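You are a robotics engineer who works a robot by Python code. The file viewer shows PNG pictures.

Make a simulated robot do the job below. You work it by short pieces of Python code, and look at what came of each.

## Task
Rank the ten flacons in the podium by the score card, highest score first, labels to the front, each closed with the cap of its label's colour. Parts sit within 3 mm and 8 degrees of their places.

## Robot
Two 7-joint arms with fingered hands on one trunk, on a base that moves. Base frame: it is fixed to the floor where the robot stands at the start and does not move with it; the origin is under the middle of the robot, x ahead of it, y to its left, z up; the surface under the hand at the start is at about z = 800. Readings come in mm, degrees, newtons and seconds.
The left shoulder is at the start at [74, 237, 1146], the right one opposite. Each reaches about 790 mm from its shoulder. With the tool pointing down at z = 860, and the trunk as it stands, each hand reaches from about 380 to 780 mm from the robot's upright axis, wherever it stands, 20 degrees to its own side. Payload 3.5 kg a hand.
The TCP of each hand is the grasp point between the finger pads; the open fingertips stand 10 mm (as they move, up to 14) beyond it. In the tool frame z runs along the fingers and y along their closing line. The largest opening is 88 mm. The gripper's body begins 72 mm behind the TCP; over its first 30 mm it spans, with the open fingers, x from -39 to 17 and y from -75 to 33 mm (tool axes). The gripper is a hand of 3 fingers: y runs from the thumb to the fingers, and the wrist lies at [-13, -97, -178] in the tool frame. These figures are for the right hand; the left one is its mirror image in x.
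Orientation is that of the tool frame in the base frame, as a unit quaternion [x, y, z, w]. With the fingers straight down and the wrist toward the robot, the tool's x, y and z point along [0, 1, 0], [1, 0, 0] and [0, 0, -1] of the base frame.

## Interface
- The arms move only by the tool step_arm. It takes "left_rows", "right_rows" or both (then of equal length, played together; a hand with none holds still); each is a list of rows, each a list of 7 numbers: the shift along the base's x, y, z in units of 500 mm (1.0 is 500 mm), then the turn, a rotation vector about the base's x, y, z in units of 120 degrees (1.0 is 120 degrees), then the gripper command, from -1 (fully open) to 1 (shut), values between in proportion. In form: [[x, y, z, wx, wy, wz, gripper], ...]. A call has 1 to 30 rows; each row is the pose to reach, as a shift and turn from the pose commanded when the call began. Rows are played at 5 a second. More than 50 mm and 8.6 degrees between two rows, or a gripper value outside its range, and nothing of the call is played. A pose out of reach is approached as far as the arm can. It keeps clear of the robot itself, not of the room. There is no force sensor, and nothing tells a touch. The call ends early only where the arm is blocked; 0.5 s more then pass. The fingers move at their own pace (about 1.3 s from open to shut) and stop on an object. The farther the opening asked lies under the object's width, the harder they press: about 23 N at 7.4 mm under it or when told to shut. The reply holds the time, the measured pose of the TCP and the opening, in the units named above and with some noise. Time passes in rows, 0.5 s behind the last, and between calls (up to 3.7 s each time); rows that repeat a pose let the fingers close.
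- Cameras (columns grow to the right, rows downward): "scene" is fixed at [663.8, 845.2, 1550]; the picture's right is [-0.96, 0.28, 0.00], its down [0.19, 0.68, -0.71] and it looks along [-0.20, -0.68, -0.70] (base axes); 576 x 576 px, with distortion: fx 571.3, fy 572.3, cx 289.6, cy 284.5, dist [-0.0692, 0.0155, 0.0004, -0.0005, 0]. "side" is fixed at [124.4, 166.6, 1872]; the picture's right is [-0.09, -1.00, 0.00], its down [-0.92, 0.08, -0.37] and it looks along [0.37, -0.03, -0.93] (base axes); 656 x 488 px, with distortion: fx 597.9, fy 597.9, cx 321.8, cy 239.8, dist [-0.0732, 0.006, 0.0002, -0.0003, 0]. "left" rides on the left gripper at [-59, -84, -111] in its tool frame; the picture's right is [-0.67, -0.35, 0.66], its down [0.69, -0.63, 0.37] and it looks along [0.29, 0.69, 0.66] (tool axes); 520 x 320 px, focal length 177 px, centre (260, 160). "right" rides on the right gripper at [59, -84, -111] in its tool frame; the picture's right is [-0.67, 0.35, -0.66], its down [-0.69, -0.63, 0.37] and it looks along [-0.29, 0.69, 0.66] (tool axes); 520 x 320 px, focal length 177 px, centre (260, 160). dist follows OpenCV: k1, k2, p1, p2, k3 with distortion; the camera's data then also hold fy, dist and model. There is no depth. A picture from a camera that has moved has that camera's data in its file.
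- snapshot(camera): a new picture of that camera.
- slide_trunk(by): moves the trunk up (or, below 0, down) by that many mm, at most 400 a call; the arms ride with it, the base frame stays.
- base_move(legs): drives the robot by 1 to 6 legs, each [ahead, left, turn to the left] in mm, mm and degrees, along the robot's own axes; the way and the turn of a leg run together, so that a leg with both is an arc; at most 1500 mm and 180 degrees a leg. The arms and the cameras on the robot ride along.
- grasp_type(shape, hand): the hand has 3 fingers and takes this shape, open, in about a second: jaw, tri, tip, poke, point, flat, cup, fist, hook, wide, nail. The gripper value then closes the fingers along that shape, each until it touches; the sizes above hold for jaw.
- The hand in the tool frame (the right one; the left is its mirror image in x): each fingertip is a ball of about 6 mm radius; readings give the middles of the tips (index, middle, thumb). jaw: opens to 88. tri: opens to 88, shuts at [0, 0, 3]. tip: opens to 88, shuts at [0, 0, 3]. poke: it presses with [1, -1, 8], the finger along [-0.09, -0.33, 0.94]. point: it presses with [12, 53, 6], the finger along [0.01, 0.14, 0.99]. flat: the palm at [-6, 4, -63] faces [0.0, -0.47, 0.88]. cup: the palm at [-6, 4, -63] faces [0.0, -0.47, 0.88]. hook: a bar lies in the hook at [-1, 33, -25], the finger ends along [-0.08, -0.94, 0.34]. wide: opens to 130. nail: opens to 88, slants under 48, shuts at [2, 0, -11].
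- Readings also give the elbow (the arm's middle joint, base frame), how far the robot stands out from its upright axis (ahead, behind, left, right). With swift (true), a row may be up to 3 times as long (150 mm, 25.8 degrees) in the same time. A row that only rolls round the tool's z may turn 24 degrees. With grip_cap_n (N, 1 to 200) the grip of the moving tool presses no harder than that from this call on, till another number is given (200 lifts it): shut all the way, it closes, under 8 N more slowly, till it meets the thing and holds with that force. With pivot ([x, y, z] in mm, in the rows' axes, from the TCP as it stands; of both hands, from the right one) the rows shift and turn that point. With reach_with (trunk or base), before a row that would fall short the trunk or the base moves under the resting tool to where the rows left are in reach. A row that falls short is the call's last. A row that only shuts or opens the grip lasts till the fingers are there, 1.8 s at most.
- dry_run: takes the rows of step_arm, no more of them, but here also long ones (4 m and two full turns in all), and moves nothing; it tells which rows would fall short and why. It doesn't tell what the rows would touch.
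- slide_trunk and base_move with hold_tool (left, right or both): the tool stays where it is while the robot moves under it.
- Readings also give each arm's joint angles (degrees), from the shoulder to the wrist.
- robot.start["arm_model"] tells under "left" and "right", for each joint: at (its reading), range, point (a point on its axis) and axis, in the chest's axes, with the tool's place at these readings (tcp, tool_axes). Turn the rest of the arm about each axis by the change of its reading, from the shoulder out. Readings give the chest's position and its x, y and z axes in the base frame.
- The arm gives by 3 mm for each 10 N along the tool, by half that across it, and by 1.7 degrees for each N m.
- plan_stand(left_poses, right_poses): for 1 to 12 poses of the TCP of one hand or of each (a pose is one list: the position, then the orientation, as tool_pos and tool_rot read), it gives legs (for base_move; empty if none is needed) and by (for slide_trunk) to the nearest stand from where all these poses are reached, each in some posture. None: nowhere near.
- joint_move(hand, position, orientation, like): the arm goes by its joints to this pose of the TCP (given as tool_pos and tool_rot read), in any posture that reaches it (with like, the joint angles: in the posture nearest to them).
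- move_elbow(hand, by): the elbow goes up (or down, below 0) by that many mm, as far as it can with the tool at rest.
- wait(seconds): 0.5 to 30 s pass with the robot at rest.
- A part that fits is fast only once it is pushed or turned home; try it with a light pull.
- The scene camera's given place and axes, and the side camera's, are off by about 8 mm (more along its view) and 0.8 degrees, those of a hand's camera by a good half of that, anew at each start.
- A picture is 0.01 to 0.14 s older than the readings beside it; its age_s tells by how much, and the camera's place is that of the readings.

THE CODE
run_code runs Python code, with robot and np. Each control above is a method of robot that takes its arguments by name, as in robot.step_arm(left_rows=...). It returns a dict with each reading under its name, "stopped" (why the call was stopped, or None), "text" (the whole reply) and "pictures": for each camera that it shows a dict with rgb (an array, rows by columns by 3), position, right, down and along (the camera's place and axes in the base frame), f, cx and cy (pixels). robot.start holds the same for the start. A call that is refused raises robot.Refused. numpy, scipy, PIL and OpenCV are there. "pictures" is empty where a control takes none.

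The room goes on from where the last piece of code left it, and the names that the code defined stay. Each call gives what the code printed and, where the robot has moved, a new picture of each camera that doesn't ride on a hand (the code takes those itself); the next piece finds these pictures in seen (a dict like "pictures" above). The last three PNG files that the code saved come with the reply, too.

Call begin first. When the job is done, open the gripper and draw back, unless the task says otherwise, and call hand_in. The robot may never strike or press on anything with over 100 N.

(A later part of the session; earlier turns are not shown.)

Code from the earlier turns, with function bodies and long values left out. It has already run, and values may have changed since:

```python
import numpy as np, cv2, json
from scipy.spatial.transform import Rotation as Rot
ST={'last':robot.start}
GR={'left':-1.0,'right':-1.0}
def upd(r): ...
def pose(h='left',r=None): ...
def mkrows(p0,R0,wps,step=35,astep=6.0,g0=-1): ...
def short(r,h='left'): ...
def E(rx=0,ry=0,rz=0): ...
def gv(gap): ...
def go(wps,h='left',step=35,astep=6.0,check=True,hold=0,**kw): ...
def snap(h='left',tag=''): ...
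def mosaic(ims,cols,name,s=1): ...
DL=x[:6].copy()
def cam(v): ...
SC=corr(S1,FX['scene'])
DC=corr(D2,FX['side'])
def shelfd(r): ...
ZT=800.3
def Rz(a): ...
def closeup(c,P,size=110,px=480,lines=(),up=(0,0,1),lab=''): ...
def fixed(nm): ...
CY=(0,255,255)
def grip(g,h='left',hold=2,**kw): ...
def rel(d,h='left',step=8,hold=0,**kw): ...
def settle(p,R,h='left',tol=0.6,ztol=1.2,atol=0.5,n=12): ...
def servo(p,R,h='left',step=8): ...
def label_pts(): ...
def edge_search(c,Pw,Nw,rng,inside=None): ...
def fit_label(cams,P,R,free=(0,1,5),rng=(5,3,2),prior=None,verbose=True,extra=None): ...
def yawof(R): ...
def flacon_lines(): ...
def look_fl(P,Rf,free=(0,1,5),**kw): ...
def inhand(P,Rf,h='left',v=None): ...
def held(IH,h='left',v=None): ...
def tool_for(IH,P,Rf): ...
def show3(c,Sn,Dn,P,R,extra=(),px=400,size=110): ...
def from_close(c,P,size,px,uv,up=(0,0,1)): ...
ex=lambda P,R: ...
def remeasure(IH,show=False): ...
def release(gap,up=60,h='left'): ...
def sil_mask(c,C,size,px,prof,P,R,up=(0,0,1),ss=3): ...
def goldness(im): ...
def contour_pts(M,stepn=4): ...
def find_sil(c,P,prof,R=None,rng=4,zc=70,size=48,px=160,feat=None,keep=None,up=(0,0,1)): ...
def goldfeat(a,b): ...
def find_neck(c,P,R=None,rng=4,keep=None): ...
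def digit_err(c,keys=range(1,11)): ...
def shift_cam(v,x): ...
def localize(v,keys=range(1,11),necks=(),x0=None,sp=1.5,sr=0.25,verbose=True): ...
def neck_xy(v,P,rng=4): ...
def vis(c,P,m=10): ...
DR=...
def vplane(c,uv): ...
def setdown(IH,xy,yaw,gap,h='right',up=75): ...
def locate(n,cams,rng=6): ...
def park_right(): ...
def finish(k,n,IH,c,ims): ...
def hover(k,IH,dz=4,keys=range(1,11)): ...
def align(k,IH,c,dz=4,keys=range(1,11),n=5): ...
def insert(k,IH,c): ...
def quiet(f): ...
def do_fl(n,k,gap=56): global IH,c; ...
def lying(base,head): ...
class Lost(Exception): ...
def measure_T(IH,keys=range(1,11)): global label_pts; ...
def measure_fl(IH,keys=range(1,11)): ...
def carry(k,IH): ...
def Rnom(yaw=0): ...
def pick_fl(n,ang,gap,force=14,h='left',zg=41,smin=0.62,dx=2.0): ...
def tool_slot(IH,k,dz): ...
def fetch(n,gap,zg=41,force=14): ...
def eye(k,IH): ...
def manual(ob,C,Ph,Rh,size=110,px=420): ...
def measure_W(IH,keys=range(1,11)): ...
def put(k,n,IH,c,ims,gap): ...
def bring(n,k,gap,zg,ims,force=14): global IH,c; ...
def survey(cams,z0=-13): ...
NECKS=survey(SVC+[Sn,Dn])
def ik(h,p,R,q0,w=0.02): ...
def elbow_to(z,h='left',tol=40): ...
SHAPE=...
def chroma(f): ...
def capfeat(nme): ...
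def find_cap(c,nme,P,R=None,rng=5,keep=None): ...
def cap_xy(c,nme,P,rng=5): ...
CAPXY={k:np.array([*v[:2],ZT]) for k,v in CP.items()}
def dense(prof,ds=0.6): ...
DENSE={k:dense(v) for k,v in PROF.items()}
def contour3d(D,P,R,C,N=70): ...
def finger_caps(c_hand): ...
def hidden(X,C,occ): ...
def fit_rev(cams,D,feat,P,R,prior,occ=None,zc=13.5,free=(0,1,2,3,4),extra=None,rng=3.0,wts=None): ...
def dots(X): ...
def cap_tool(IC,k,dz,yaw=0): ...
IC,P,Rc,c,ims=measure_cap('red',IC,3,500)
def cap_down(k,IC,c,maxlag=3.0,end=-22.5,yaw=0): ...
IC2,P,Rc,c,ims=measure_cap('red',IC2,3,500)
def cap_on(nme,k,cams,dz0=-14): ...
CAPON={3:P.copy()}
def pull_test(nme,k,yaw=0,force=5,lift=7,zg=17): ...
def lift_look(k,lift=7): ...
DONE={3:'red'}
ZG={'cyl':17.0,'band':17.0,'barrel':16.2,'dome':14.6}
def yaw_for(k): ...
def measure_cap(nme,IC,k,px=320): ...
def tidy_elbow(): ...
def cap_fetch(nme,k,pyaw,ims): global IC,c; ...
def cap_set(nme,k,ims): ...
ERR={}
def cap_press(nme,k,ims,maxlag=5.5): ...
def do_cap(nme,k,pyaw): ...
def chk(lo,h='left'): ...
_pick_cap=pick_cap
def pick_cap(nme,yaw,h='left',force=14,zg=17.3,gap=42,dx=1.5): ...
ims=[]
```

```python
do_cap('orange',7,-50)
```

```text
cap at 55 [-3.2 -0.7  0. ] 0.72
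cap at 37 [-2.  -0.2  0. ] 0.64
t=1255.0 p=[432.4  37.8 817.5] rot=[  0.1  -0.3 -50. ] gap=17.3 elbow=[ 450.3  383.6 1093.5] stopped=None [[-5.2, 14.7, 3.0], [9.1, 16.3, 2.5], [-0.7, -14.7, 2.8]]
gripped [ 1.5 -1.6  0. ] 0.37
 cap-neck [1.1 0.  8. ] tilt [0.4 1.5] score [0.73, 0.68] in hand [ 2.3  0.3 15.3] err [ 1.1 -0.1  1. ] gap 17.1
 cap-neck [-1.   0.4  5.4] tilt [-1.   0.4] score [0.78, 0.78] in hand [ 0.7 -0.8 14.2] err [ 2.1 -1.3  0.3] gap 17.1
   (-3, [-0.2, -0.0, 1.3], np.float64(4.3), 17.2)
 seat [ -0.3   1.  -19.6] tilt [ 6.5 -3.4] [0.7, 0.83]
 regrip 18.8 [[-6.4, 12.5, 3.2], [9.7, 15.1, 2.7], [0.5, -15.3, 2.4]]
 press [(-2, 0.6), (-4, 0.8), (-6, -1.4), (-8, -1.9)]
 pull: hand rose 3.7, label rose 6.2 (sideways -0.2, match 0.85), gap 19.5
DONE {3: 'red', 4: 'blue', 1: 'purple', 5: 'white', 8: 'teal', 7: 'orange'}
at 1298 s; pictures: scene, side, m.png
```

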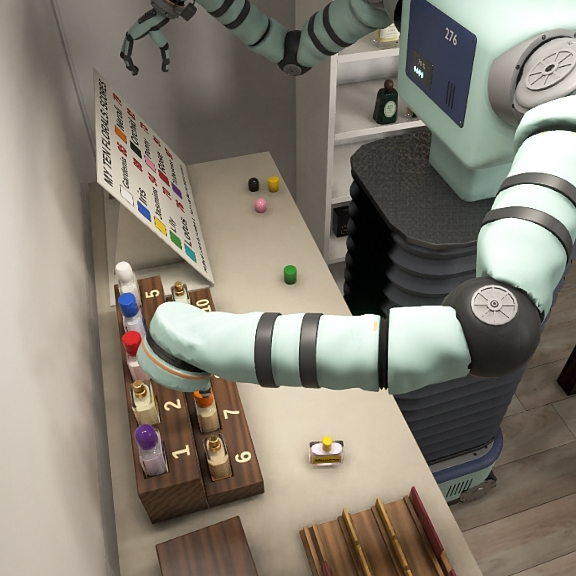

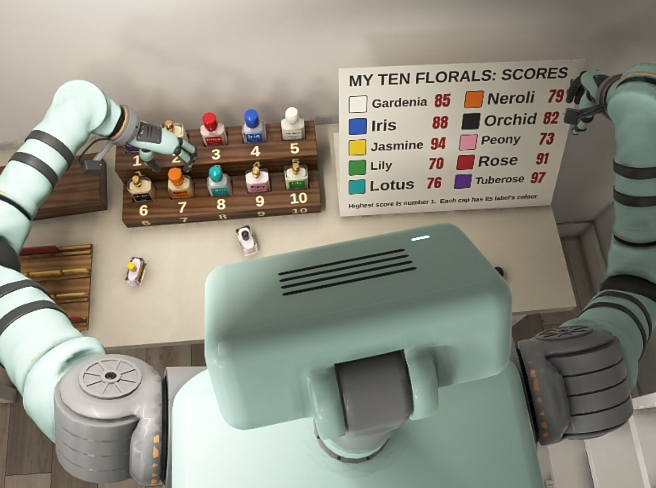

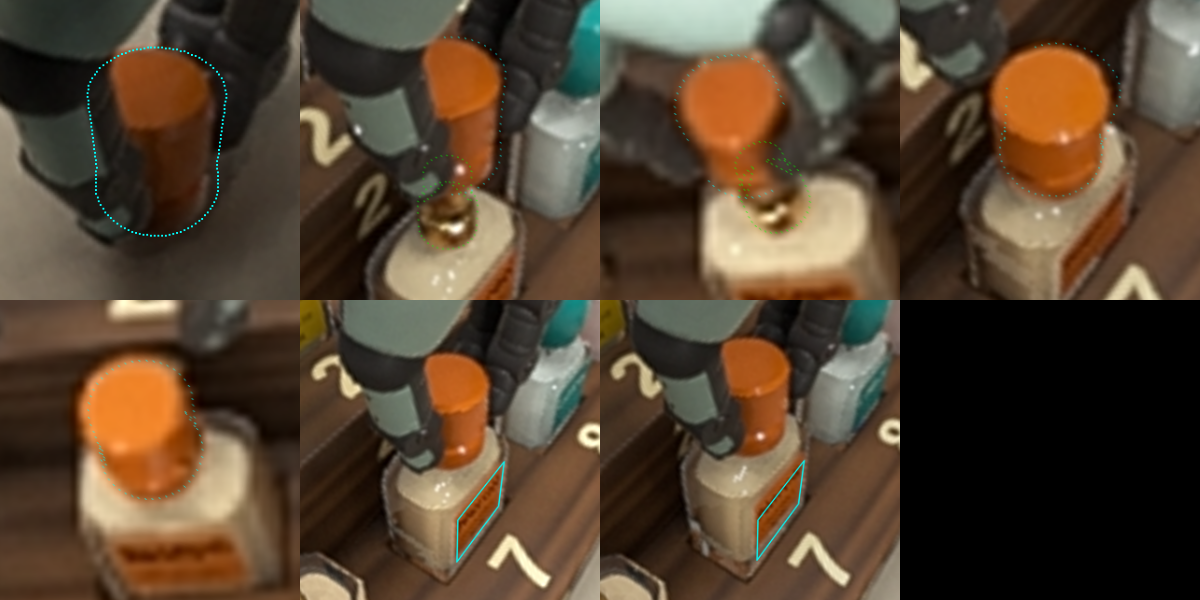

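```python
def cap_set(nme,k,ims):
    global IC,c
    y=yaw_for(k)
    for attempt in range(3):
        cmd,z0=cap_down(k,IC,c,maxlag=2.6,end=-20,yaw=y); z=pose()[0][2]-z0; lag=z-cmd
        if z<-8: break
        print(' caught high, backing off'); rel((0,0,5-cmd),step=5); chk(12)
        IC,P,Rc,c,im=measure_cap(nme,IC,k)
    else:
        ims+=im; return False
    if lag>1.5: rel((0,0,lag-0.5))
    grip(gv(40),hold=1); p,R=pose(); servo(p+(0,0,38),R,step=13)
    va=snap(); cs=[localize(va,verbose=False),fixed('scene' if k<=5 else 'side')]
    P=NECKS[k]+(0,0,79-19.5)
    P,R,sc,X=fit_rev(cs,DENSE[SHAPE[nme]],capfeat(nme),P,Rot.identity(),[2,2,6,2,2],finger_caps(cs[0]),rng=1)
    print(' seat',P-NECKS[k]-(0,0,79),'tilt',R.as_rotvec(degrees=True)[:2],sc.round(2).tolist())
    ims+=[closeup(cc,P+(0,0,3),70,320,lines=[(dots(x),CY)],up=(1,0,0) if cc['rgb'].shape[0]==488 else (0,0,1)) for cc,x in zip(cs,X)]
    CAPON[k]=P.copy(); ERR[k]=cs[0]['err'][:3]
    return (P-NECKS[k])[2]-79<-18.0
do_cap('green',10,-60)
```

```text
cap at 55 [0.  0.2 0. ] 0.6
cap at 37 [-2.4  1.   0. ] 0.64
t=1318.5 p=[453.5 107.9 816.1] rot=[ -0.3   0.3 -60.2] gap=19.0 elbow=[ 433.6  469.1 1097.4] stopped=None [[-5.3, 14.4, 3.2], [9.7, 14.6, 3.4], [0.0, -15.9, 2.0]]
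gripped [ 3.6 -1.2  0. ] 0.37
 cap-neck [ 3.  -2.   4.8] tilt [ 1.3 -0.8] score [0.73, 0.73] in hand [ 3.2  0.1 15.4] err [ 2.  -0.4  0.4] gap 19.5
 cap-neck [-0.   1.5  4.3] tilt [ 0.4 -0.3] score [0.75, 0.77] in hand [ 4.5 -0.6 15.3] err [0.7 0.5 0.4] gap 18.3
 cap-neck [-0.7 -1.   4.3] tilt [ 0.4 -0.6] score [0.74, 0.77] in hand [ 3.8  0.7 14.8] err [0.6 0.9 1. ] gap 18.2
   (-3, [0.1, 0.4, -3.3], np.float64(-0.3), 18.5)
   (-8, [1.7, -0.9, -7.5], np.float64(0.5), 18.5)
   (-12, [-0.2, -0.7, -12.8], np.float64(-0.8), 18.5)
   (-15.5, [-0.1, 0.4, -13.4], np.float64(2.1), 19.3)
   (-19, [0.5, -0.6, -14.4], np.float64(4.6), 19.0)
 seat [  0.4   0.2 -20. ] tilt [-0.5  1.4] [0.83, 0.8]
 regrip 16.8 [[-5.1, 15.0, 2.6], [9.7, 13.1, 3.0], [0.0, -15.7, 2.2]]
 press [(-2, -0.4), (-4, -0.3), (-6, -1.4), (-8, -1.8)]
 pull: hand rose 4.9, label rose 4.5 (sideways 1.8, match 0.93), gap 17.9
DONE {3: 'red', 4: 'blue', 1: 'purple', 5: 'white', 8: 'teal', 7: 'orange', 10: 'green'}
at 1362 s; pictures: scene, side, m.png
```

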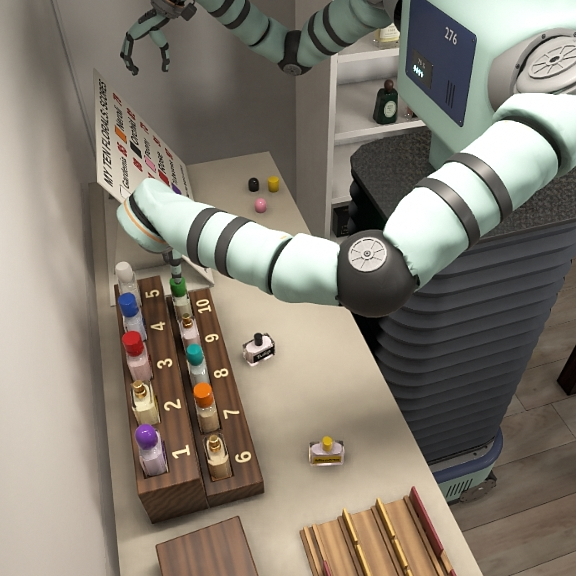

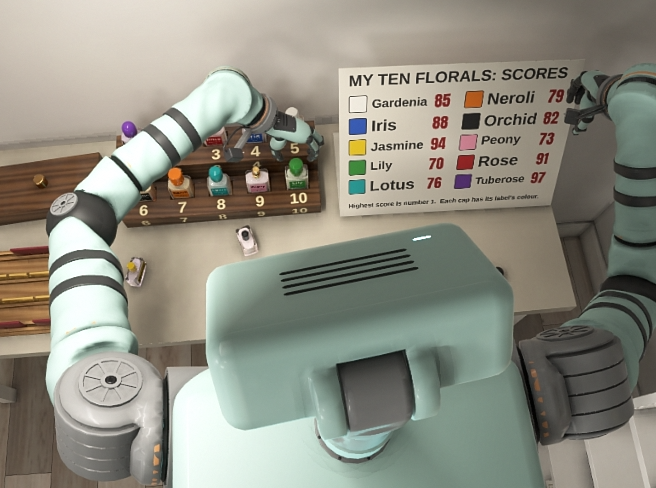

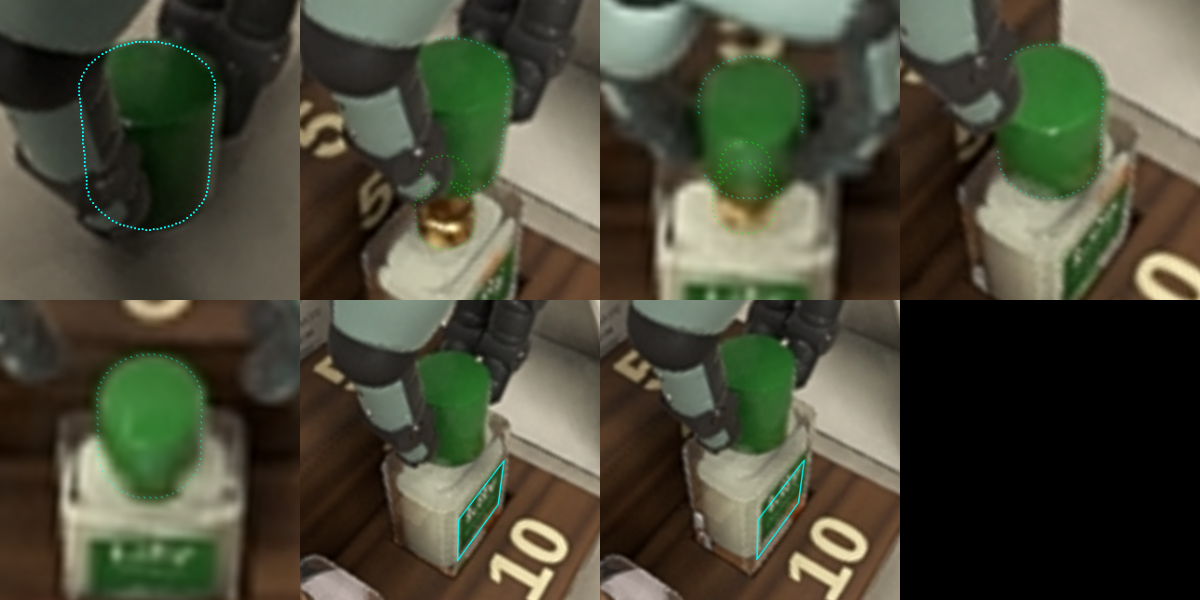

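```python
print(CAPXY, SHAPE, ZG, DONE)
print(pose('left'), pose('right'))
```

```text
{'white': array([422.4, 396. , 800.3]), 'purple': array([448.7, 314.6, 800.3]), 'teal': array([435.4, 249. , 800.3]), 'red': array([452.4, 154.3, 800.3]), 'green': array([455.2, 107.8, 800.3]), 'orange': array([435.1,  39.3, 800.3]), 'blue': array([453.8, -18.5, 800.3]), 'pink': array([ 453.1, -119.3,  800.3]), 'black': array([ 449.7, -199.4,  800.3]), 'yellow': array([ 408.5, -185.9,  800.3])} {'red': 'band', 'orange': 'band', 'green': 'cyl', 'blue': 'cyl', 'yellow': 'cyl', 'white': 'barrel', 'teal': 'barrel', 'purple': 'dome', 'pink': 'dome', 'black': 'dome'} {'cyl': 17.0, 'band': 17.0, 'barrel': 16.2, 'dome': 14.6} {3: 'red', 4: 'blue', 1: 'purple', 5: 'white', 8: 'teal', 7: 'orange', 10: 'green'}
(array([659.2, 162.3, 937.8]), Rotation.from_matrix(array([[ 1.,  0.,  0.],
                            [ 0., -1., -0.],
                            [-0.,  0., -1.]]))) (array([ 626.3, -291.9, 1066.2]), Rotation.from_matrix(array([[ 0.2,  1. ,  0. ],
                            [ 1. , -0.2,  0. ],
                            [ 0. ,  0. , -1. ]])))
at 1362 s; pictures: none, as the robot has not moved
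```

```python
p0,R0=pose()
r=go([((650,p0[1],985),R0,gv(42),20),((580,p0[1]+40,1000),E(0,0,-75),None,28)]); print(short(r,'left'))
r=go([((570,380,1040),E(0,0,-45)),((600,500,1080),E(0,0,-40))]); print(short(r,'left'))
```

```text
t=1363.7 p=[ 581.9  201.8 1000.2] rot=[  0.2  -0.5 -75.3] gap=39.8 elbow=[ 427.8  552.2 1179.8] stopped=None
t=1366.8 p=[ 601.3  500.5 1081.3] rot=[ -0.2   0.1 -39.8] gap=39.8 elbow=[ 264.5  661.  1294. ] stopped=None
at 1367 s; pictures: scene, side
```

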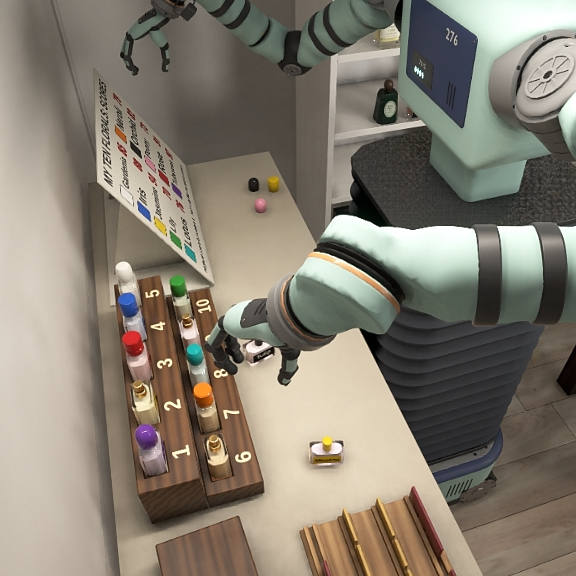

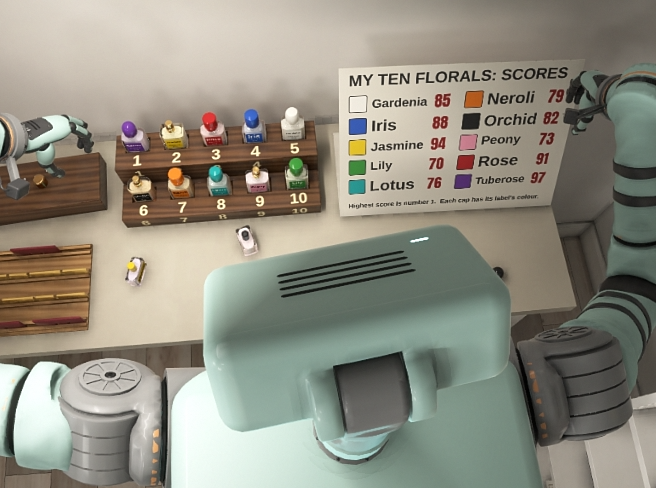

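```python
r=upd(robot.move_elbow(hand='left',by=-120)); print(short(r,'left'))
print(ST['last']['robot x, y, heading'])
r=upd(robot.base_move(legs=[[0,90,0]])); print(r['text'][:1500]); print(shelfd(r))
```

```text
t=1368.2 p=[ 600.8  500.6 1081. ] rot=[ -0.2  -0.1 -39.8] gap=39.8 elbow=[ 268.1  658.4 1176.5] stopped=None
[153.7, 132.2, 0.2]
t: 1369.9
left_tool_pos: [598.4, 590.7, 1080.2]
left_tool_rot: [0.905, 0.424, -0.002, 0.001]
left_finger_gap: 39.8
left_shape: jaw
left_fingertips: [[-5.0, 27.0, 2.9], [10.8, 26.0, 4.0], [-0.4, -26.9, 3.1]]
left_joint angles: [22.9, 74.7, -5.3, 105.9, 114.9, -84.9, 8.8]
left_elbow: [267.4, 745.5, 1183.2]
right_tool_pos: [625.9, -198.0, 1067.0]
right_tool_rot: [0.766, 0.643, 0.001, 0.0]
right_finger_gap: 45.0
right_shape: jaw
right_fingertips: [[5.3, 29.3, 2.8], [-9.0, 28.0, 3.6], [0.6, -30.0, 2.3]]
right_joint angles: [24.0, 41.9, 17.4, 110.1, 79.5, -125.4, 58.3]
right_elbow: [312.0, -209.9, 1050.7]
trunk travel left (down, up): [-320.0, 135.0]
robot x, y, heading: [149.8, 225.1, 0.3]
stands out: [526.0, 258.0, 596.0, 503.0]
chest position: [139.2, 225.8, 1244.8]
chest axes: [[0.9987, 0.0064, -0.0515], [-0.0065, 1.0, -0.0025], [0.0514, 0.0028, 0.9987]]
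218.97719059299303
at 1370 s; pictures: scene, side
```

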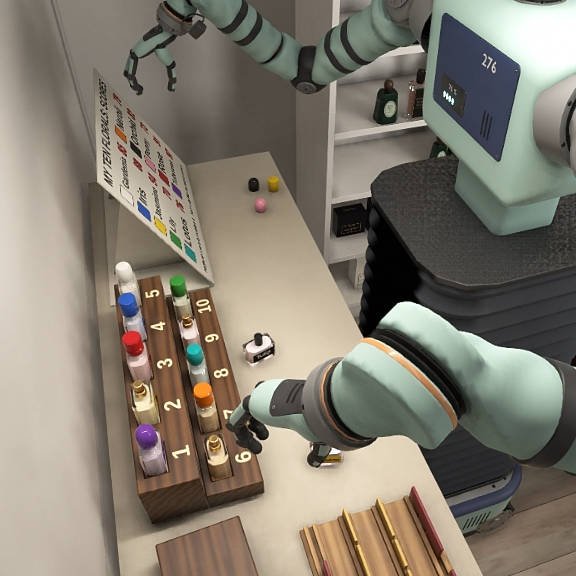

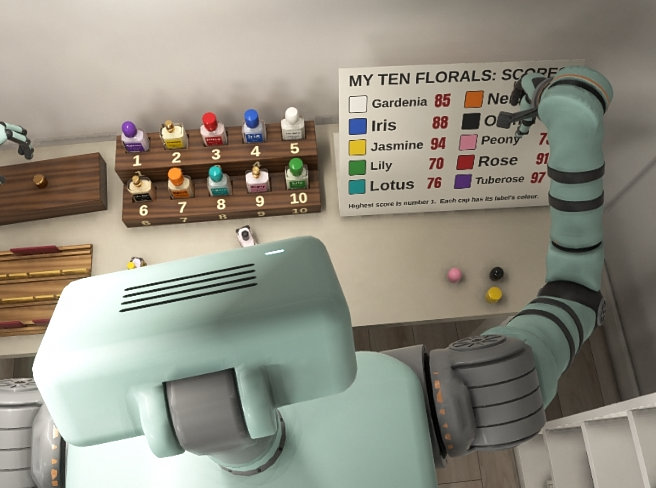

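```python
def reach(p,R,h):
    p0,R0=pose(h)
    rows=mkrows(p0,R0,[(np.array([500,-120,1000.]),E(0,0,30),GR[h]),(np.array(p)+(0,0,90),R,GR[h]),(np.array(p),R,GR[h])],60,10)
    d=robot.dry_run(**{h+'_rows':rows})
    return 'every row is in reach' in d['text'], d['text'][:200]
for n in ['pink','black','yellow']:
    for y in [20,40,55,70]:
        ok,t=reach(CAPXY[n]+(0,0,15),E(0,0,y),'right'); print(n,y,ok, '' if ok else t)
for P in [(480,40),(480,110),(480,170),(450,60),(450,130)]:
    for y in [40,55,70]:
        ok,t=reach(np.array(P+(ZT+15,)),E(0,0,y),'right'); print(P,y,ok, '' if ok else t)
```

```text
pink 20 True 
pink 40 True 
pink 55 True 
pink 70 True 
black 20 True 
black 40 True 
black 55 True 
black 70 True 
yellow 20 True 
yellow 40 True 
yellow 55 True 
yellow 70 True 
(480, 40) 40 True 
(480, 40) 55 True 
(480, 40) 70 True 
(480, 110) 40 True 
(480, 110) 55 True 
(480, 110) 70 True 
(480, 170) 40 True 
(480, 170) 55 True 
(480, 170) 70 True 
(450, 60) 40 True 
(450, 60) 55 True 
(450, 60) 70 True 
(450, 130) 40 True 
(450, 130) 55 True 
(450, 130) 70 True
at 1370 s; pictures: scene, side
```

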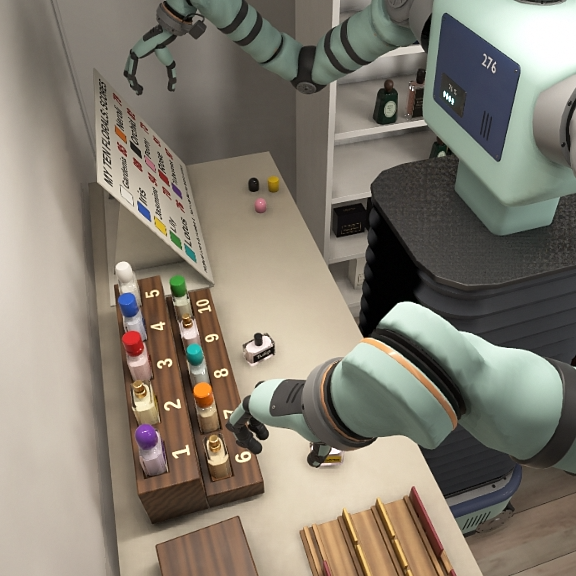

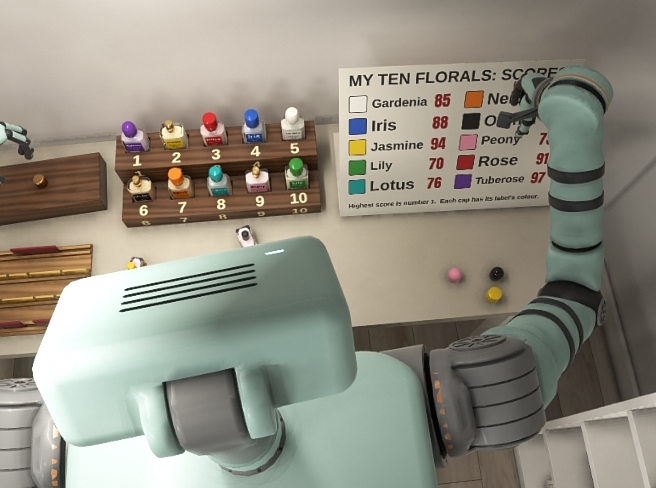

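```python
r=go([((540,-130,1020),E(0,0,20),gv(42))],h='right'); print(short(r,'right'),shelfd(r))
r=go([(CAPXY['pink']+(20,0,150),E(0,0,40))],h='right'); print(short(r,'right'),shelfd(r))
r=go([(CAPXY['pink']+(0,0,80),E(0,0,45))],h='right',step=25); print(short(r,'right'),shelfd(r))
```

```text
t=1371.3 p=[ 538.4 -131.2 1019.6] rot=[ 0.2 -0.2 20.1] gap=41.8 elbow=[ 235.8 -205.5 1010.2] stopped=None 193.84243601440838
t=1372.4 p=[ 473.4 -124.3  952.2] rot=[-0.2 -0.1 39.7] gap=41.8 elbow=[ 163.8 -166.7  981.8] stopped=None 228.3
t=1373.6 p=[ 453.2 -113.8  881.3] rot=[ 0.3  0.2 45.1] gap=41.8 elbow=[ 137.9 -112.2  960.1] stopped=None 282.8
at 1374 s; pictures: scene, side
```

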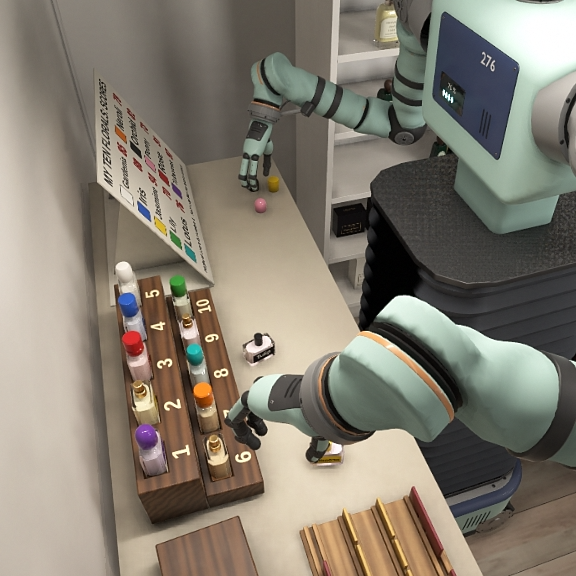

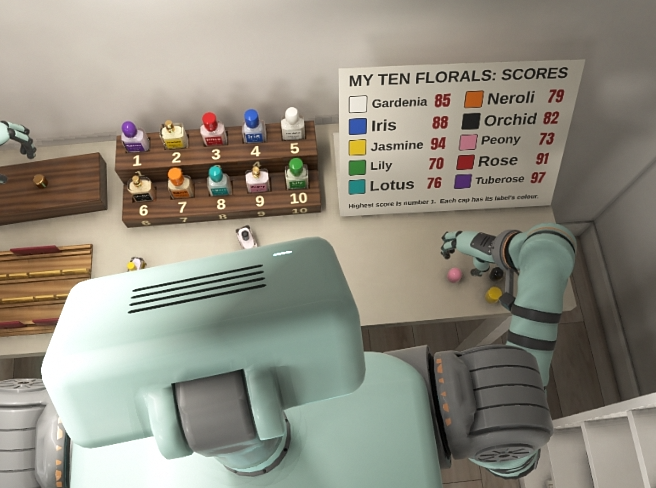

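```python
r=upd(robot.move_elbow(hand='right',by=50)); print(short(r,'right'),shelfd(r))
IC,ims=pick_cap('pink',45,h='right',force=12,zg=ZG['dome']); print(IC)
print(short(ST['last'],'right'),shelfd(ST['last']))
mosaic([cv2.resize(i,(360,360)) for i in ims],3,'m.png')
```

```text
t=1374.7 p=[ 453.7 -113.6  881.3] rot=[ 0.3  0.3 45.2] gap=41.8 elbow=[ 113.1 -194.  1006.5] stopped=None 201.0
cap at 55 [3.7 1.9 0. ] 0.53
cap at 37 [3.5 3.7 0. ] 0.5
t=1391.3 p=[ 454.9 -114.6  813.5] rot=[ 0.2  0.2 45.1] gap=15.4 elbow=[ 107.7 -166.8  989.3] stopped=None [[4.8, 11.7, 3.2], [-8.5, 12.1, 3.5], [-0.2, -16.3, 2.4]]
gripped [4.7 3.6 0. ] 0.47
(array([-2.2, -2.5, 13.2]), Rotation.from_matrix(array([[-0.7,  0.7,  0. ],
                            [ 0.7,  0.7, -0. ],
                            [-0. ,  0. , -1. ]])))
t=1391.8 p=[ 454.9 -114.5  813.5] rot=[ 0.2  0.2 45.1] gap=15.2 elbow=[ 107.7 -166.8  989.3] stopped=None 228.2
at 1392 s; pictures: scene, side, m.png
```

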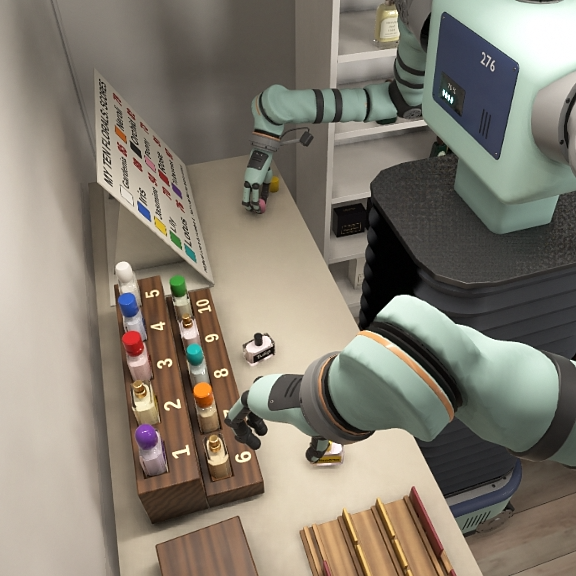

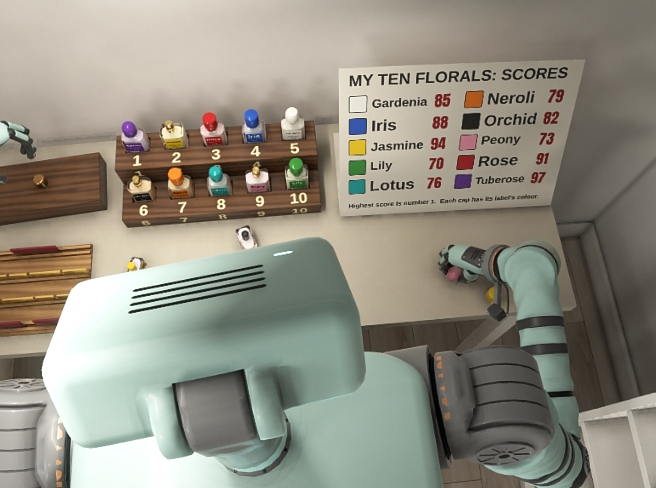

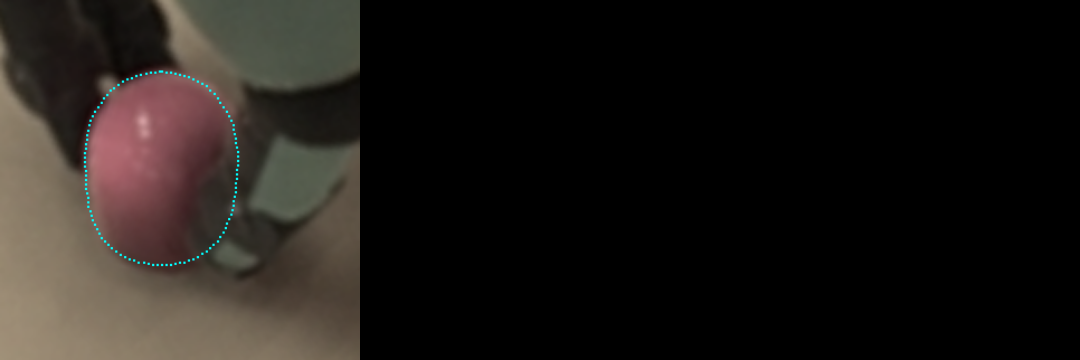

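```python
v=snap('right'); c=cam(v); p,R=pose('right')
ft=np.array(ST['last']['right_fingertips']); W=p+R.apply(ft)
th=np.linspace(0,2*np.pi,40)
def ring(P,r,z): return np.c_[P[0]+r*np.cos(th),P[1]+r*np.sin(th),np.full(40,z)]
Pc=p+R.apply((-2.2,-1.5,0))
L=[(dots(W),CY),(dots(ring(Pc,10,ZT)),CY)]
ims=[closeup(c,p,90,420,lines=L),closeup(fixed('scene'),p,90,420,lines=L),closeup(fixed('side'),p,90,420,lines=L,up=(1,0,0))]
mosaic(ims,3,'m.png'); print(ST['last']['right_finger_gap'],ft, DR, DL)
```

```text
13.9 [[  5.1  12.8   4.2]
 [ -9.9  12.2   4.1]
 [  0.4 -15.5   2.2]] [ 5.4 -5.9  3.1 -0.1 -1.1 -0.3] [ 5.6  4.  -5.2 -0.4 -0.1 -0.5]
at 1392 s; pictures: scene, side, m.png
```

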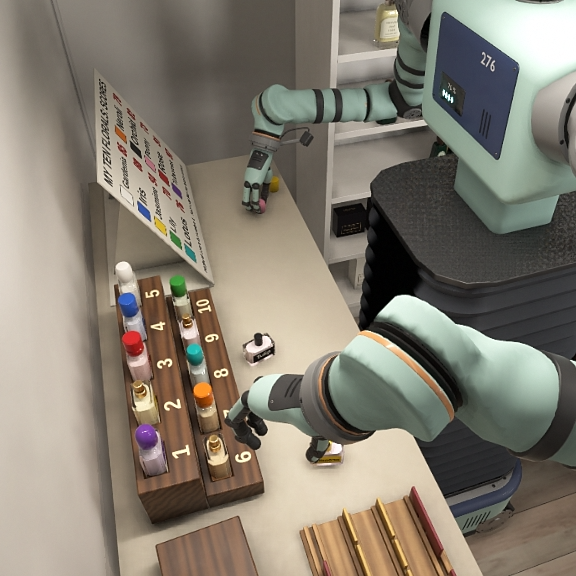

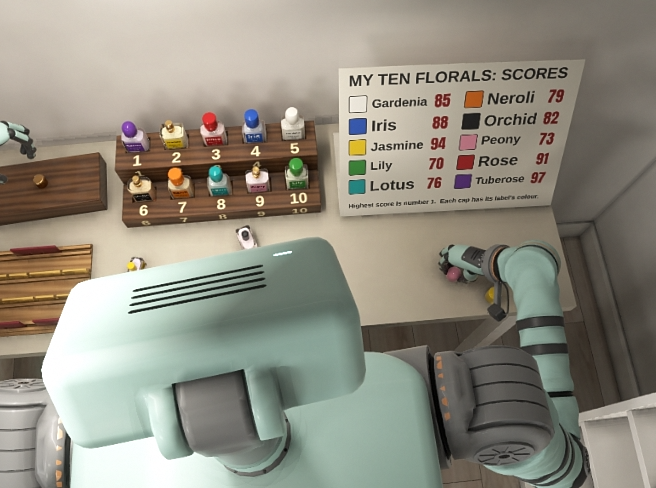

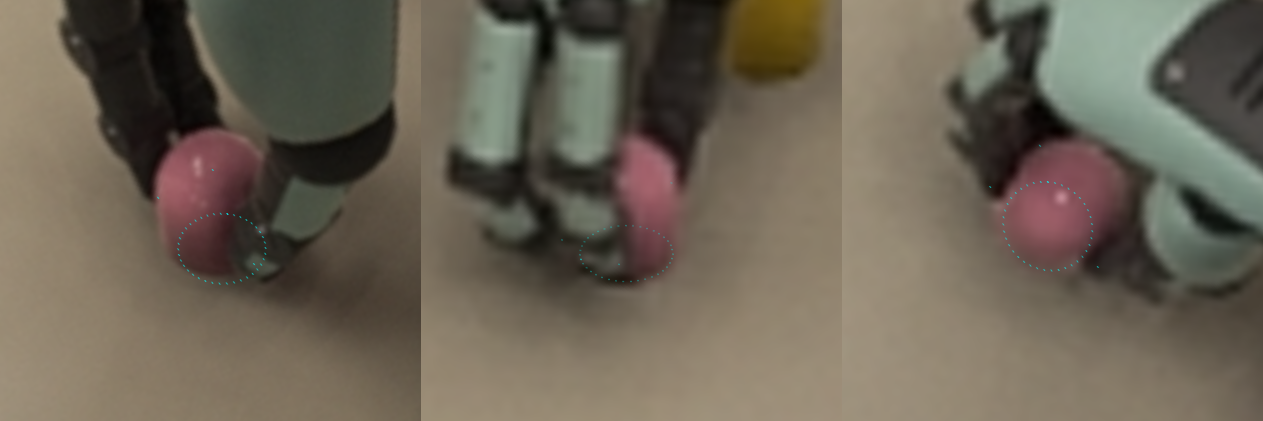

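```python
print(np.round(DENSE['dome'],1) if len(DENSE['dome'])<80 else np.round(DENSE['dome'][::4],1))
sd=fixed('side')
ims=[closeup(DC,CAPXY['pink']+(0,0,14),60,400,up=(1,0,0)),closeup(sd,CAPXY['pink']+(0,0,14),60,400,up=(1,0,0)),closeup(sd,NECKS[1]+(0,0,72),60,400,up=(1,0,0)),
     closeup(SC,CAPXY['pink']+(0,0,14),60,400),closeup(fixed('scene'),CAPXY['pink']+(0,0,14),60,400),closeup(c,CAPXY['pink']+(0,0,14),60,400)]
mosaic(ims,3,'m.png')
```

```text
[[11.3  0.  -1.6]
 [11.3  0.  -1.5]
 [11.3  0.  -1.5]
 [11.3  0.  -1.4]
 [11.3  0.  -1.4]
 [11.3  0.  -1.3]
 [11.3  0.  -1.3]
 [11.3  0.  -1.2]
 [11.3  0.  -1.2]
 [11.3  0.  -1.1]
 [11.3  0.  -1.1]
 [11.3  0.  -1. ]
 [11.3  0.  -1. ]
 [11.3  0.  -0.9]
 [11.3  0.  -0.9]
 [11.3  0.  -0.9]
 [11.3  0.  -0.8]
 [11.3  0.  -0.8]
 [11.3  0.  -0.7]
 [11.3  0.  -0.7]
 [11.3  0.  -0.6]
 [11.3  0.  -0.6]
 [11.3  0.  -0.5]
 [11.3  0.  -0.5]
 [11.3  0.  -0.4]
 [11.3  0.  -0.4]
 [11.3  0.  -0.3]
 [11.3  0.  -0.3]
 [11.3  0.  -0.2]
 [11.5  0.9 -0.2]
 [11.9  3.  -0.2]
 [11.9  3.  -0.1]
 [11.9  3.  -0.1]
 [11.9  3.  -0.1]
 [11.9  3.9 -0. ]
 [12.   6.3 -0. ]
 [12.   8.  -0. ]
 [12.   8.9  0. ]
 [11.9 11.3  0. ]
 [11.9 13.7  0. ]
 [11.9 14.   0.1]
 [11.9 14.   0.1]
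 [11.9 14.   0.1]
 [11.6 16.1  0.2]
 [11.2 18.4  0.2]
 [11.2 18.5  0.2]
 [11.2 18.5  0.2]
 [11.2 18.5  0.3]
 [11.2 18.5  0.3]
 [11.2 18.5  0.4]
 [11.1 18.8  0.4]
 [10.1 21.   0.4]
 [ 9.5 22.3  0.4]
 [ 9.5 22.3  0.5]
 [ 9.5 22.3  0.5]
 [ 9.5 22.3  0.6]
 [ 9.5 22.3  0.6]
 [ 9.5 22.3  0.7]
 [ 9.5 22.3  0.7]
 [ 8.9 23.   0.7]
 [ 7.3 24.7  0.7]
 [ 6.8 25.2  0.8]
 [ 6.8 25.2  0.8]
 [ 6.8 25.2  0.9]
 [ 6.8 25.2  0.9]
 [ 6.8 25.2  1. ]
 [ 6.8 25.2  1. ]
 [ 6.8 25.2  1.1]
 [ 6.8 25.2  1.1]
 [ 6.  25.6  1.1]
 [ 3.8 26.6  1.1]
 [ 3.5 26.7  1.2]
 [ 3.5 26.7  1.2]
 [ 3.5 26.7  1.3]
 [ 3.5 26.7  1.3]
 [ 3.5 26.7  1.4]
 [ 3.5 26.7  1.4]
 [ 3.5 26.7  1.5]
 [ 1.4 26.9  1.5]
 [ 0.5 27.   1.5]
 [ 0.5 27.   1.5]]
at 1392 s; pictures: m.png
```

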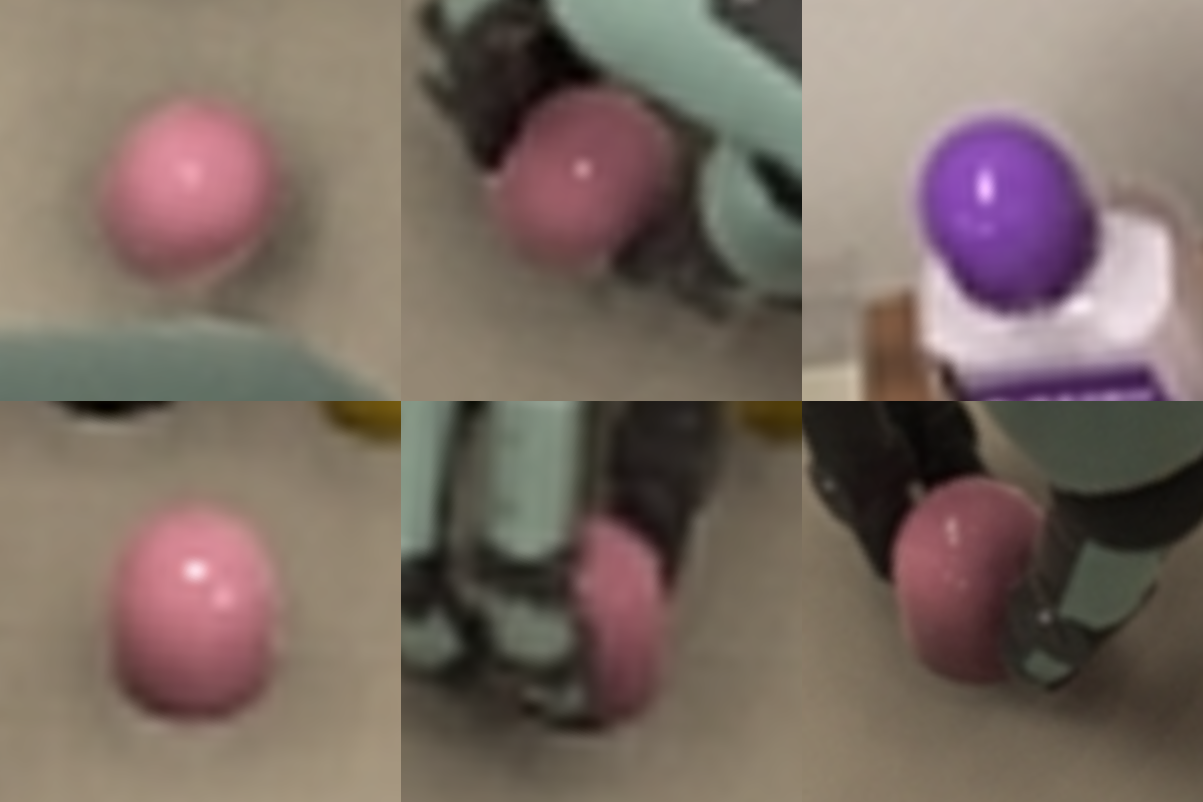

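```python
def feed(nme,xy,yaw,yaw2):
    h='right'; zg=pose(h)[0][2]
    rel((0,0,8),h=h,step=4); chk(10,h); rel((0,0,40),h=h,step=15); chk(10,h)
    R=E(0,0,yaw2); T=np.array([xy[0],xy[1],zg])
    r=go([(T+(0,0,48),R)],h=h,step=22); chk(10,h); print(short(r,h),shelfd(r))
    settle(T+(0,0,22),R,h,tol=1.5,ztol=1.5) if np.linalg.norm(pose(h)[0]-T-(0,0,22))<29 else go([(T+(0,0,22),R)],h=h,step=12)
    servo(T+(0,0,4),R,h,step=9); chk(10,h)
    p,_=pose(h); rel((0,0,zg-0.6-p[2]),h=h,step=3)
    p,Rn=pose(h); print('down',p,ST['last']['right_finger_gap'])
    Q=p+Rn.apply((-1.5,-1.5,0)); Q[2]=ZT
    release(42,up=70,h=h); CAPXY[nme]=Q
    out=[]
    for cc in (fixed('scene'),cam(snap(h))):
        P2,s,im=cap_xy(cc,nme,Q); print(' seen',P2-Q,round(s,2)); out.append(im)
    return out
ims=feed('pink',(460,160),45,60)
mosaic([cv2.resize(i,(360,360)) for i in ims],3,'m.png'); print(short(ST['last'],'right'))
```

```text
t=1397.9 p=[459.2 158.5 861.8] rot=[ 0.1 -0.3 60.2] gap=13.2 elbow=[188.1 -71.6 945.6] stopped=None 323.4
down [461.1 161.1 814.8] 13.3
 seen [-0.6 -2.6  0. ] 0.83
 seen [2.2 2.6 0. ] 0.65
t=1405.6 p=[460.  161.7 881.2] rot=[-0.4  0.1 60. ] gap=41.5 elbow=[198.5 -66.5 946.2] stopped=None
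at 1406 s; pictures: scene, side, m.png
```

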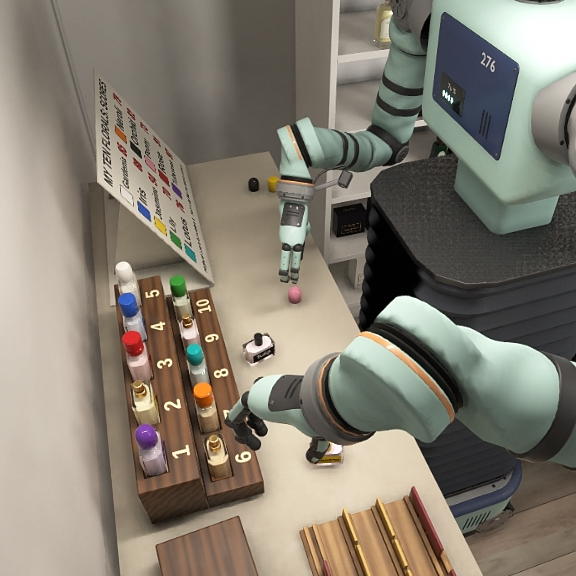

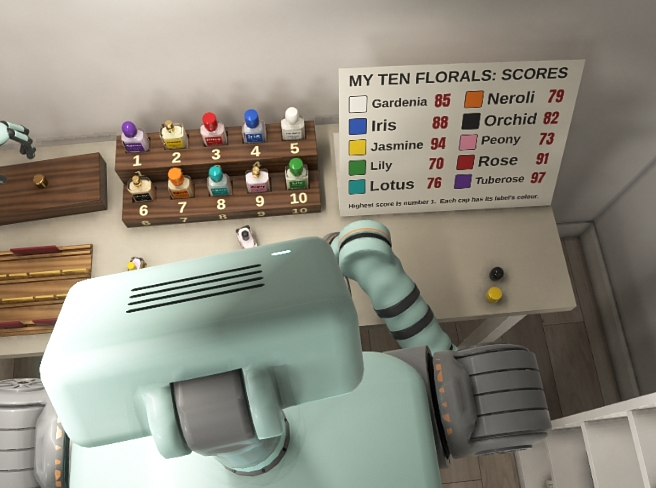

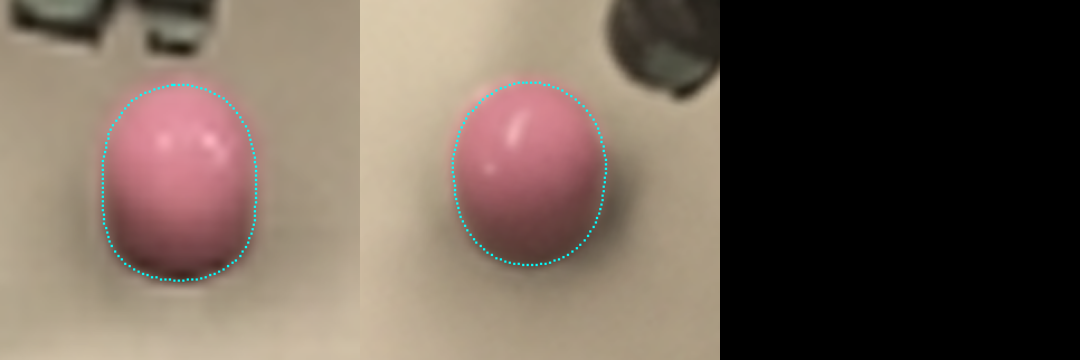

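```python
CAPXY['pink']=CAPXY['pink']+(-0.3,-1.5,0)
def rpick(nme,yaw,force=12,gap=42):
    h='right'; P=CAPXY[nme].copy(); R=E(0,0,yaw); o=-R.apply((-1.5,0,0)); zg=ZG[SHAPE[nme]]; ims=[]; b=R.apply((0,4,0))
    r=go([(P+o+(0,0,80),R,gv(gap))],h=h,step=30); print(short(r,h),shelfd(r))
    go([(P+o+(0,0,55),R)],h=h,step=13); settle(P+o+(0,0,55),R,h,tol=1.3,ztol=2.5)
    P2,s,im=cap_xy(cam(snap(h)),nme,P+b); P2=P2-b; print('cap at 55',P2-P,round(s,2)); ims.append(im)
    if np.linalg.norm(P2-P)>4.5: return False,ims
    Pm=(P+P2)/2
    servo(Pm+o+(0,0,37),R,h,step=10); P3,s,im=cap_xy(cam(snap(h)),nme,Pm+b,3); P3=P3-b; print('cap at 37',P3-P,round(s,2))
    Pm=(P+P2+P3)/3
    servo(Pm+o+(0,0,zg+1),R,h,step=10); r=settle(Pm+o+(0,0,zg),R,h,tol=0.8,ztol=0.8)
    r=grip(1,h=h,grip_cap_n=force); print(short(r,h),r[h+'_fingertips'])
    ims.append(closeup(cam(snap(h)),P+(0,0,14),90,360))
    return r[h+'_finger_gap']>12,ims
ok,ims=rpick('yellow',68); print(ok)
mosaic([cv2.resize(i,(360,360)) for i in ims],3,'m.png')
```

```text
t=1409.0 p=[ 409.  -190.5  883.6] rot=[ 0.3  0.1 67.7] gap=42.0 elbow=[ 102.8 -234.6 1046.6] stopped=None 160.4
cap at 55 [-0.3  4.   0. ] 0.52
cap at 37 [0.2 2.1 0. ] 0.55
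t=1417.8 p=[ 407.2 -183.3  818. ] rot=[ 0.3  0.2 67.9] gap=15.7 elbow=[ 107.2 -205.4 1017.3] stopped=None [[5.2, 14.3, 4.6], [-8.8, 11.9, 3.1], [0.4, -17.5, 2.6]]
True
at 1418 s; pictures: scene, side, m.png
```

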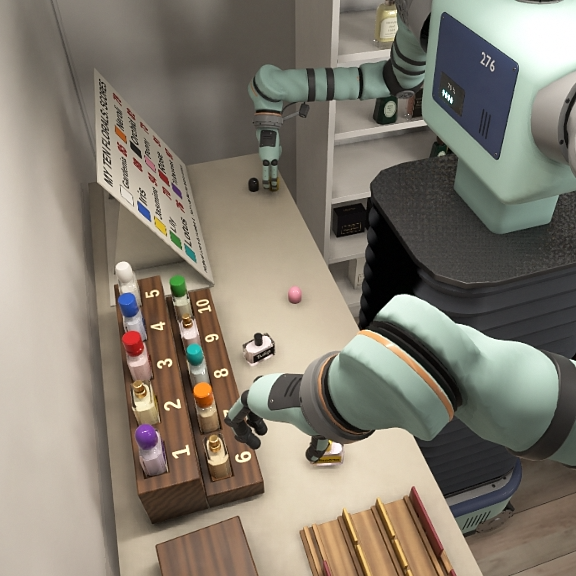

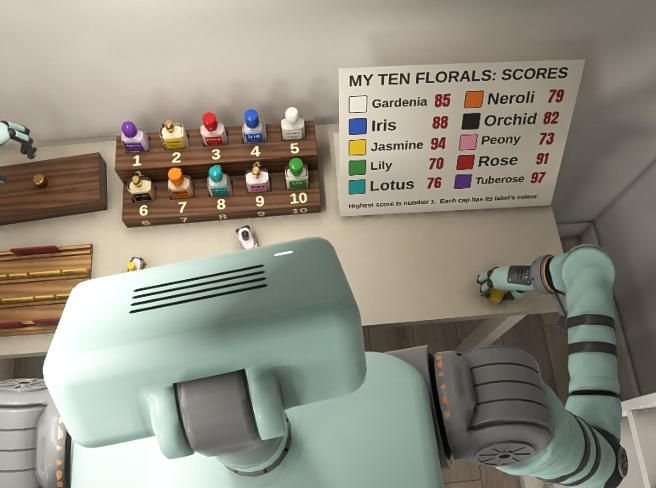

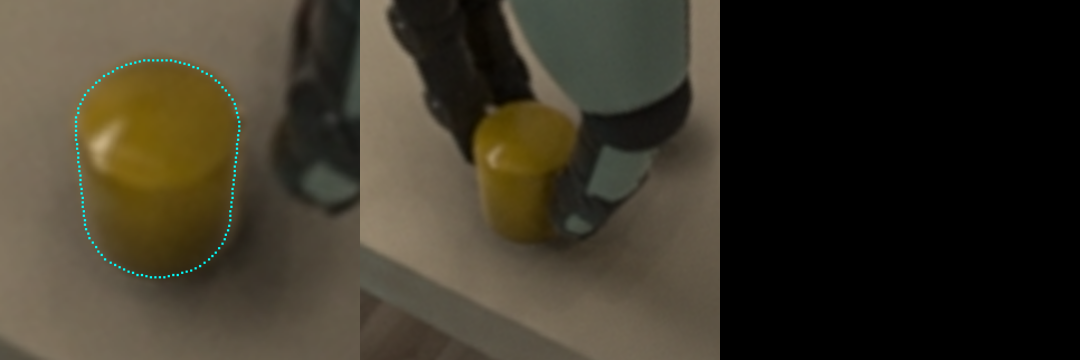

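```python
ims=feed('yellow',(460,92),68,60)
mosaic([cv2.resize(i,(360,360)) for i in ims],3,'m.png'); print(short(ST['last'],'right'))
```

```text
t=1423.6 p=[458.8  91.2 865.2] rot=[ 0.3 -0.3 60.3] gap=16.8 elbow=[ 168.1 -107.8  954.3] stopped=None 287.2
down [458.3  93.  816.2] 16.7
 seen [-1.8 -1.5  0. ] 0.89
 seen [0.8 3.8 0. ] 0.66
t=1432.2 p=[454.2  92.7 885.8] rot=[-0.2  0.  59.7] gap=41.3 elbow=[ 173.1 -105.   956.2] stopped=None
at 1432 s; pictures: scene, side, m.png
```

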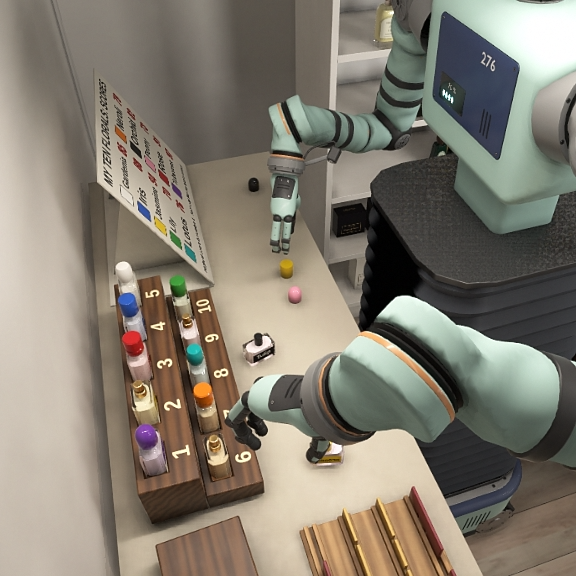

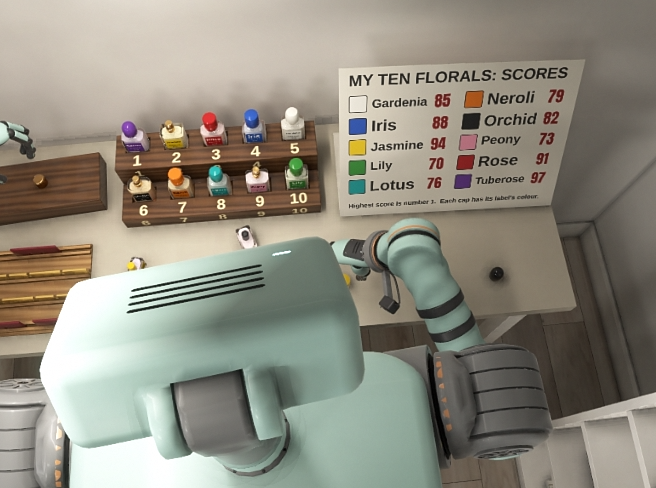

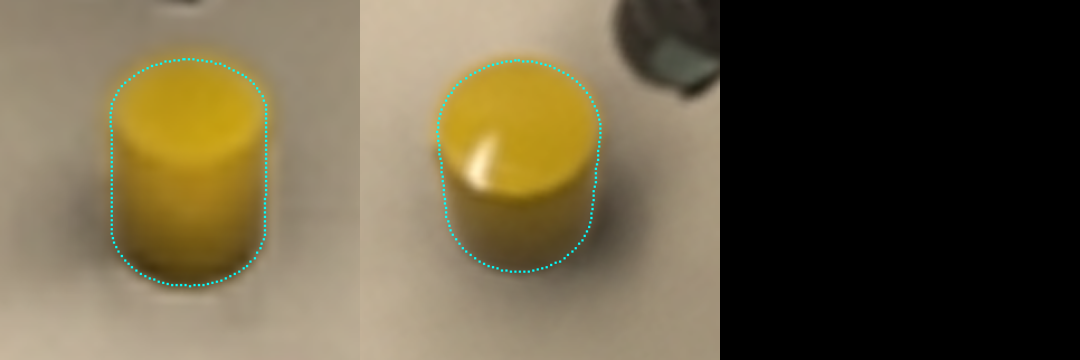

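```python
CAPXY['yellow']=CAPXY['yellow']+(-1.4,-0.6,0)
ok,ims=rpick('black',55); print(ok)
mosaic([cv2.resize(i,(360,360)) for i in ims],3,'m.png')
```

```text
t=1435.3 p=[ 449.3 -198.   880.9] rot=[ 0.  -0.3 55.1] gap=41.3 elbow=[ 124.4 -220.1 1026.8] stopped=None 174.9
cap at 55 [-0.4  0.3  0. ] 1.13
cap at 37 [-0.4  1.9  0. ] 1.15
t=1445.5 p=[ 448.1 -198.7  814.5] rot=[ 0.   0.  54.9] gap=14.8 elbow=[ 133.1 -188.   996.3] stopped=None [[4.7, 10.6, 4.6], [-10.3, 10.5, 2.9], [-0.1, -17.8, 2.3]]
True
at 1446 s; pictures: scene, side, m.png
```

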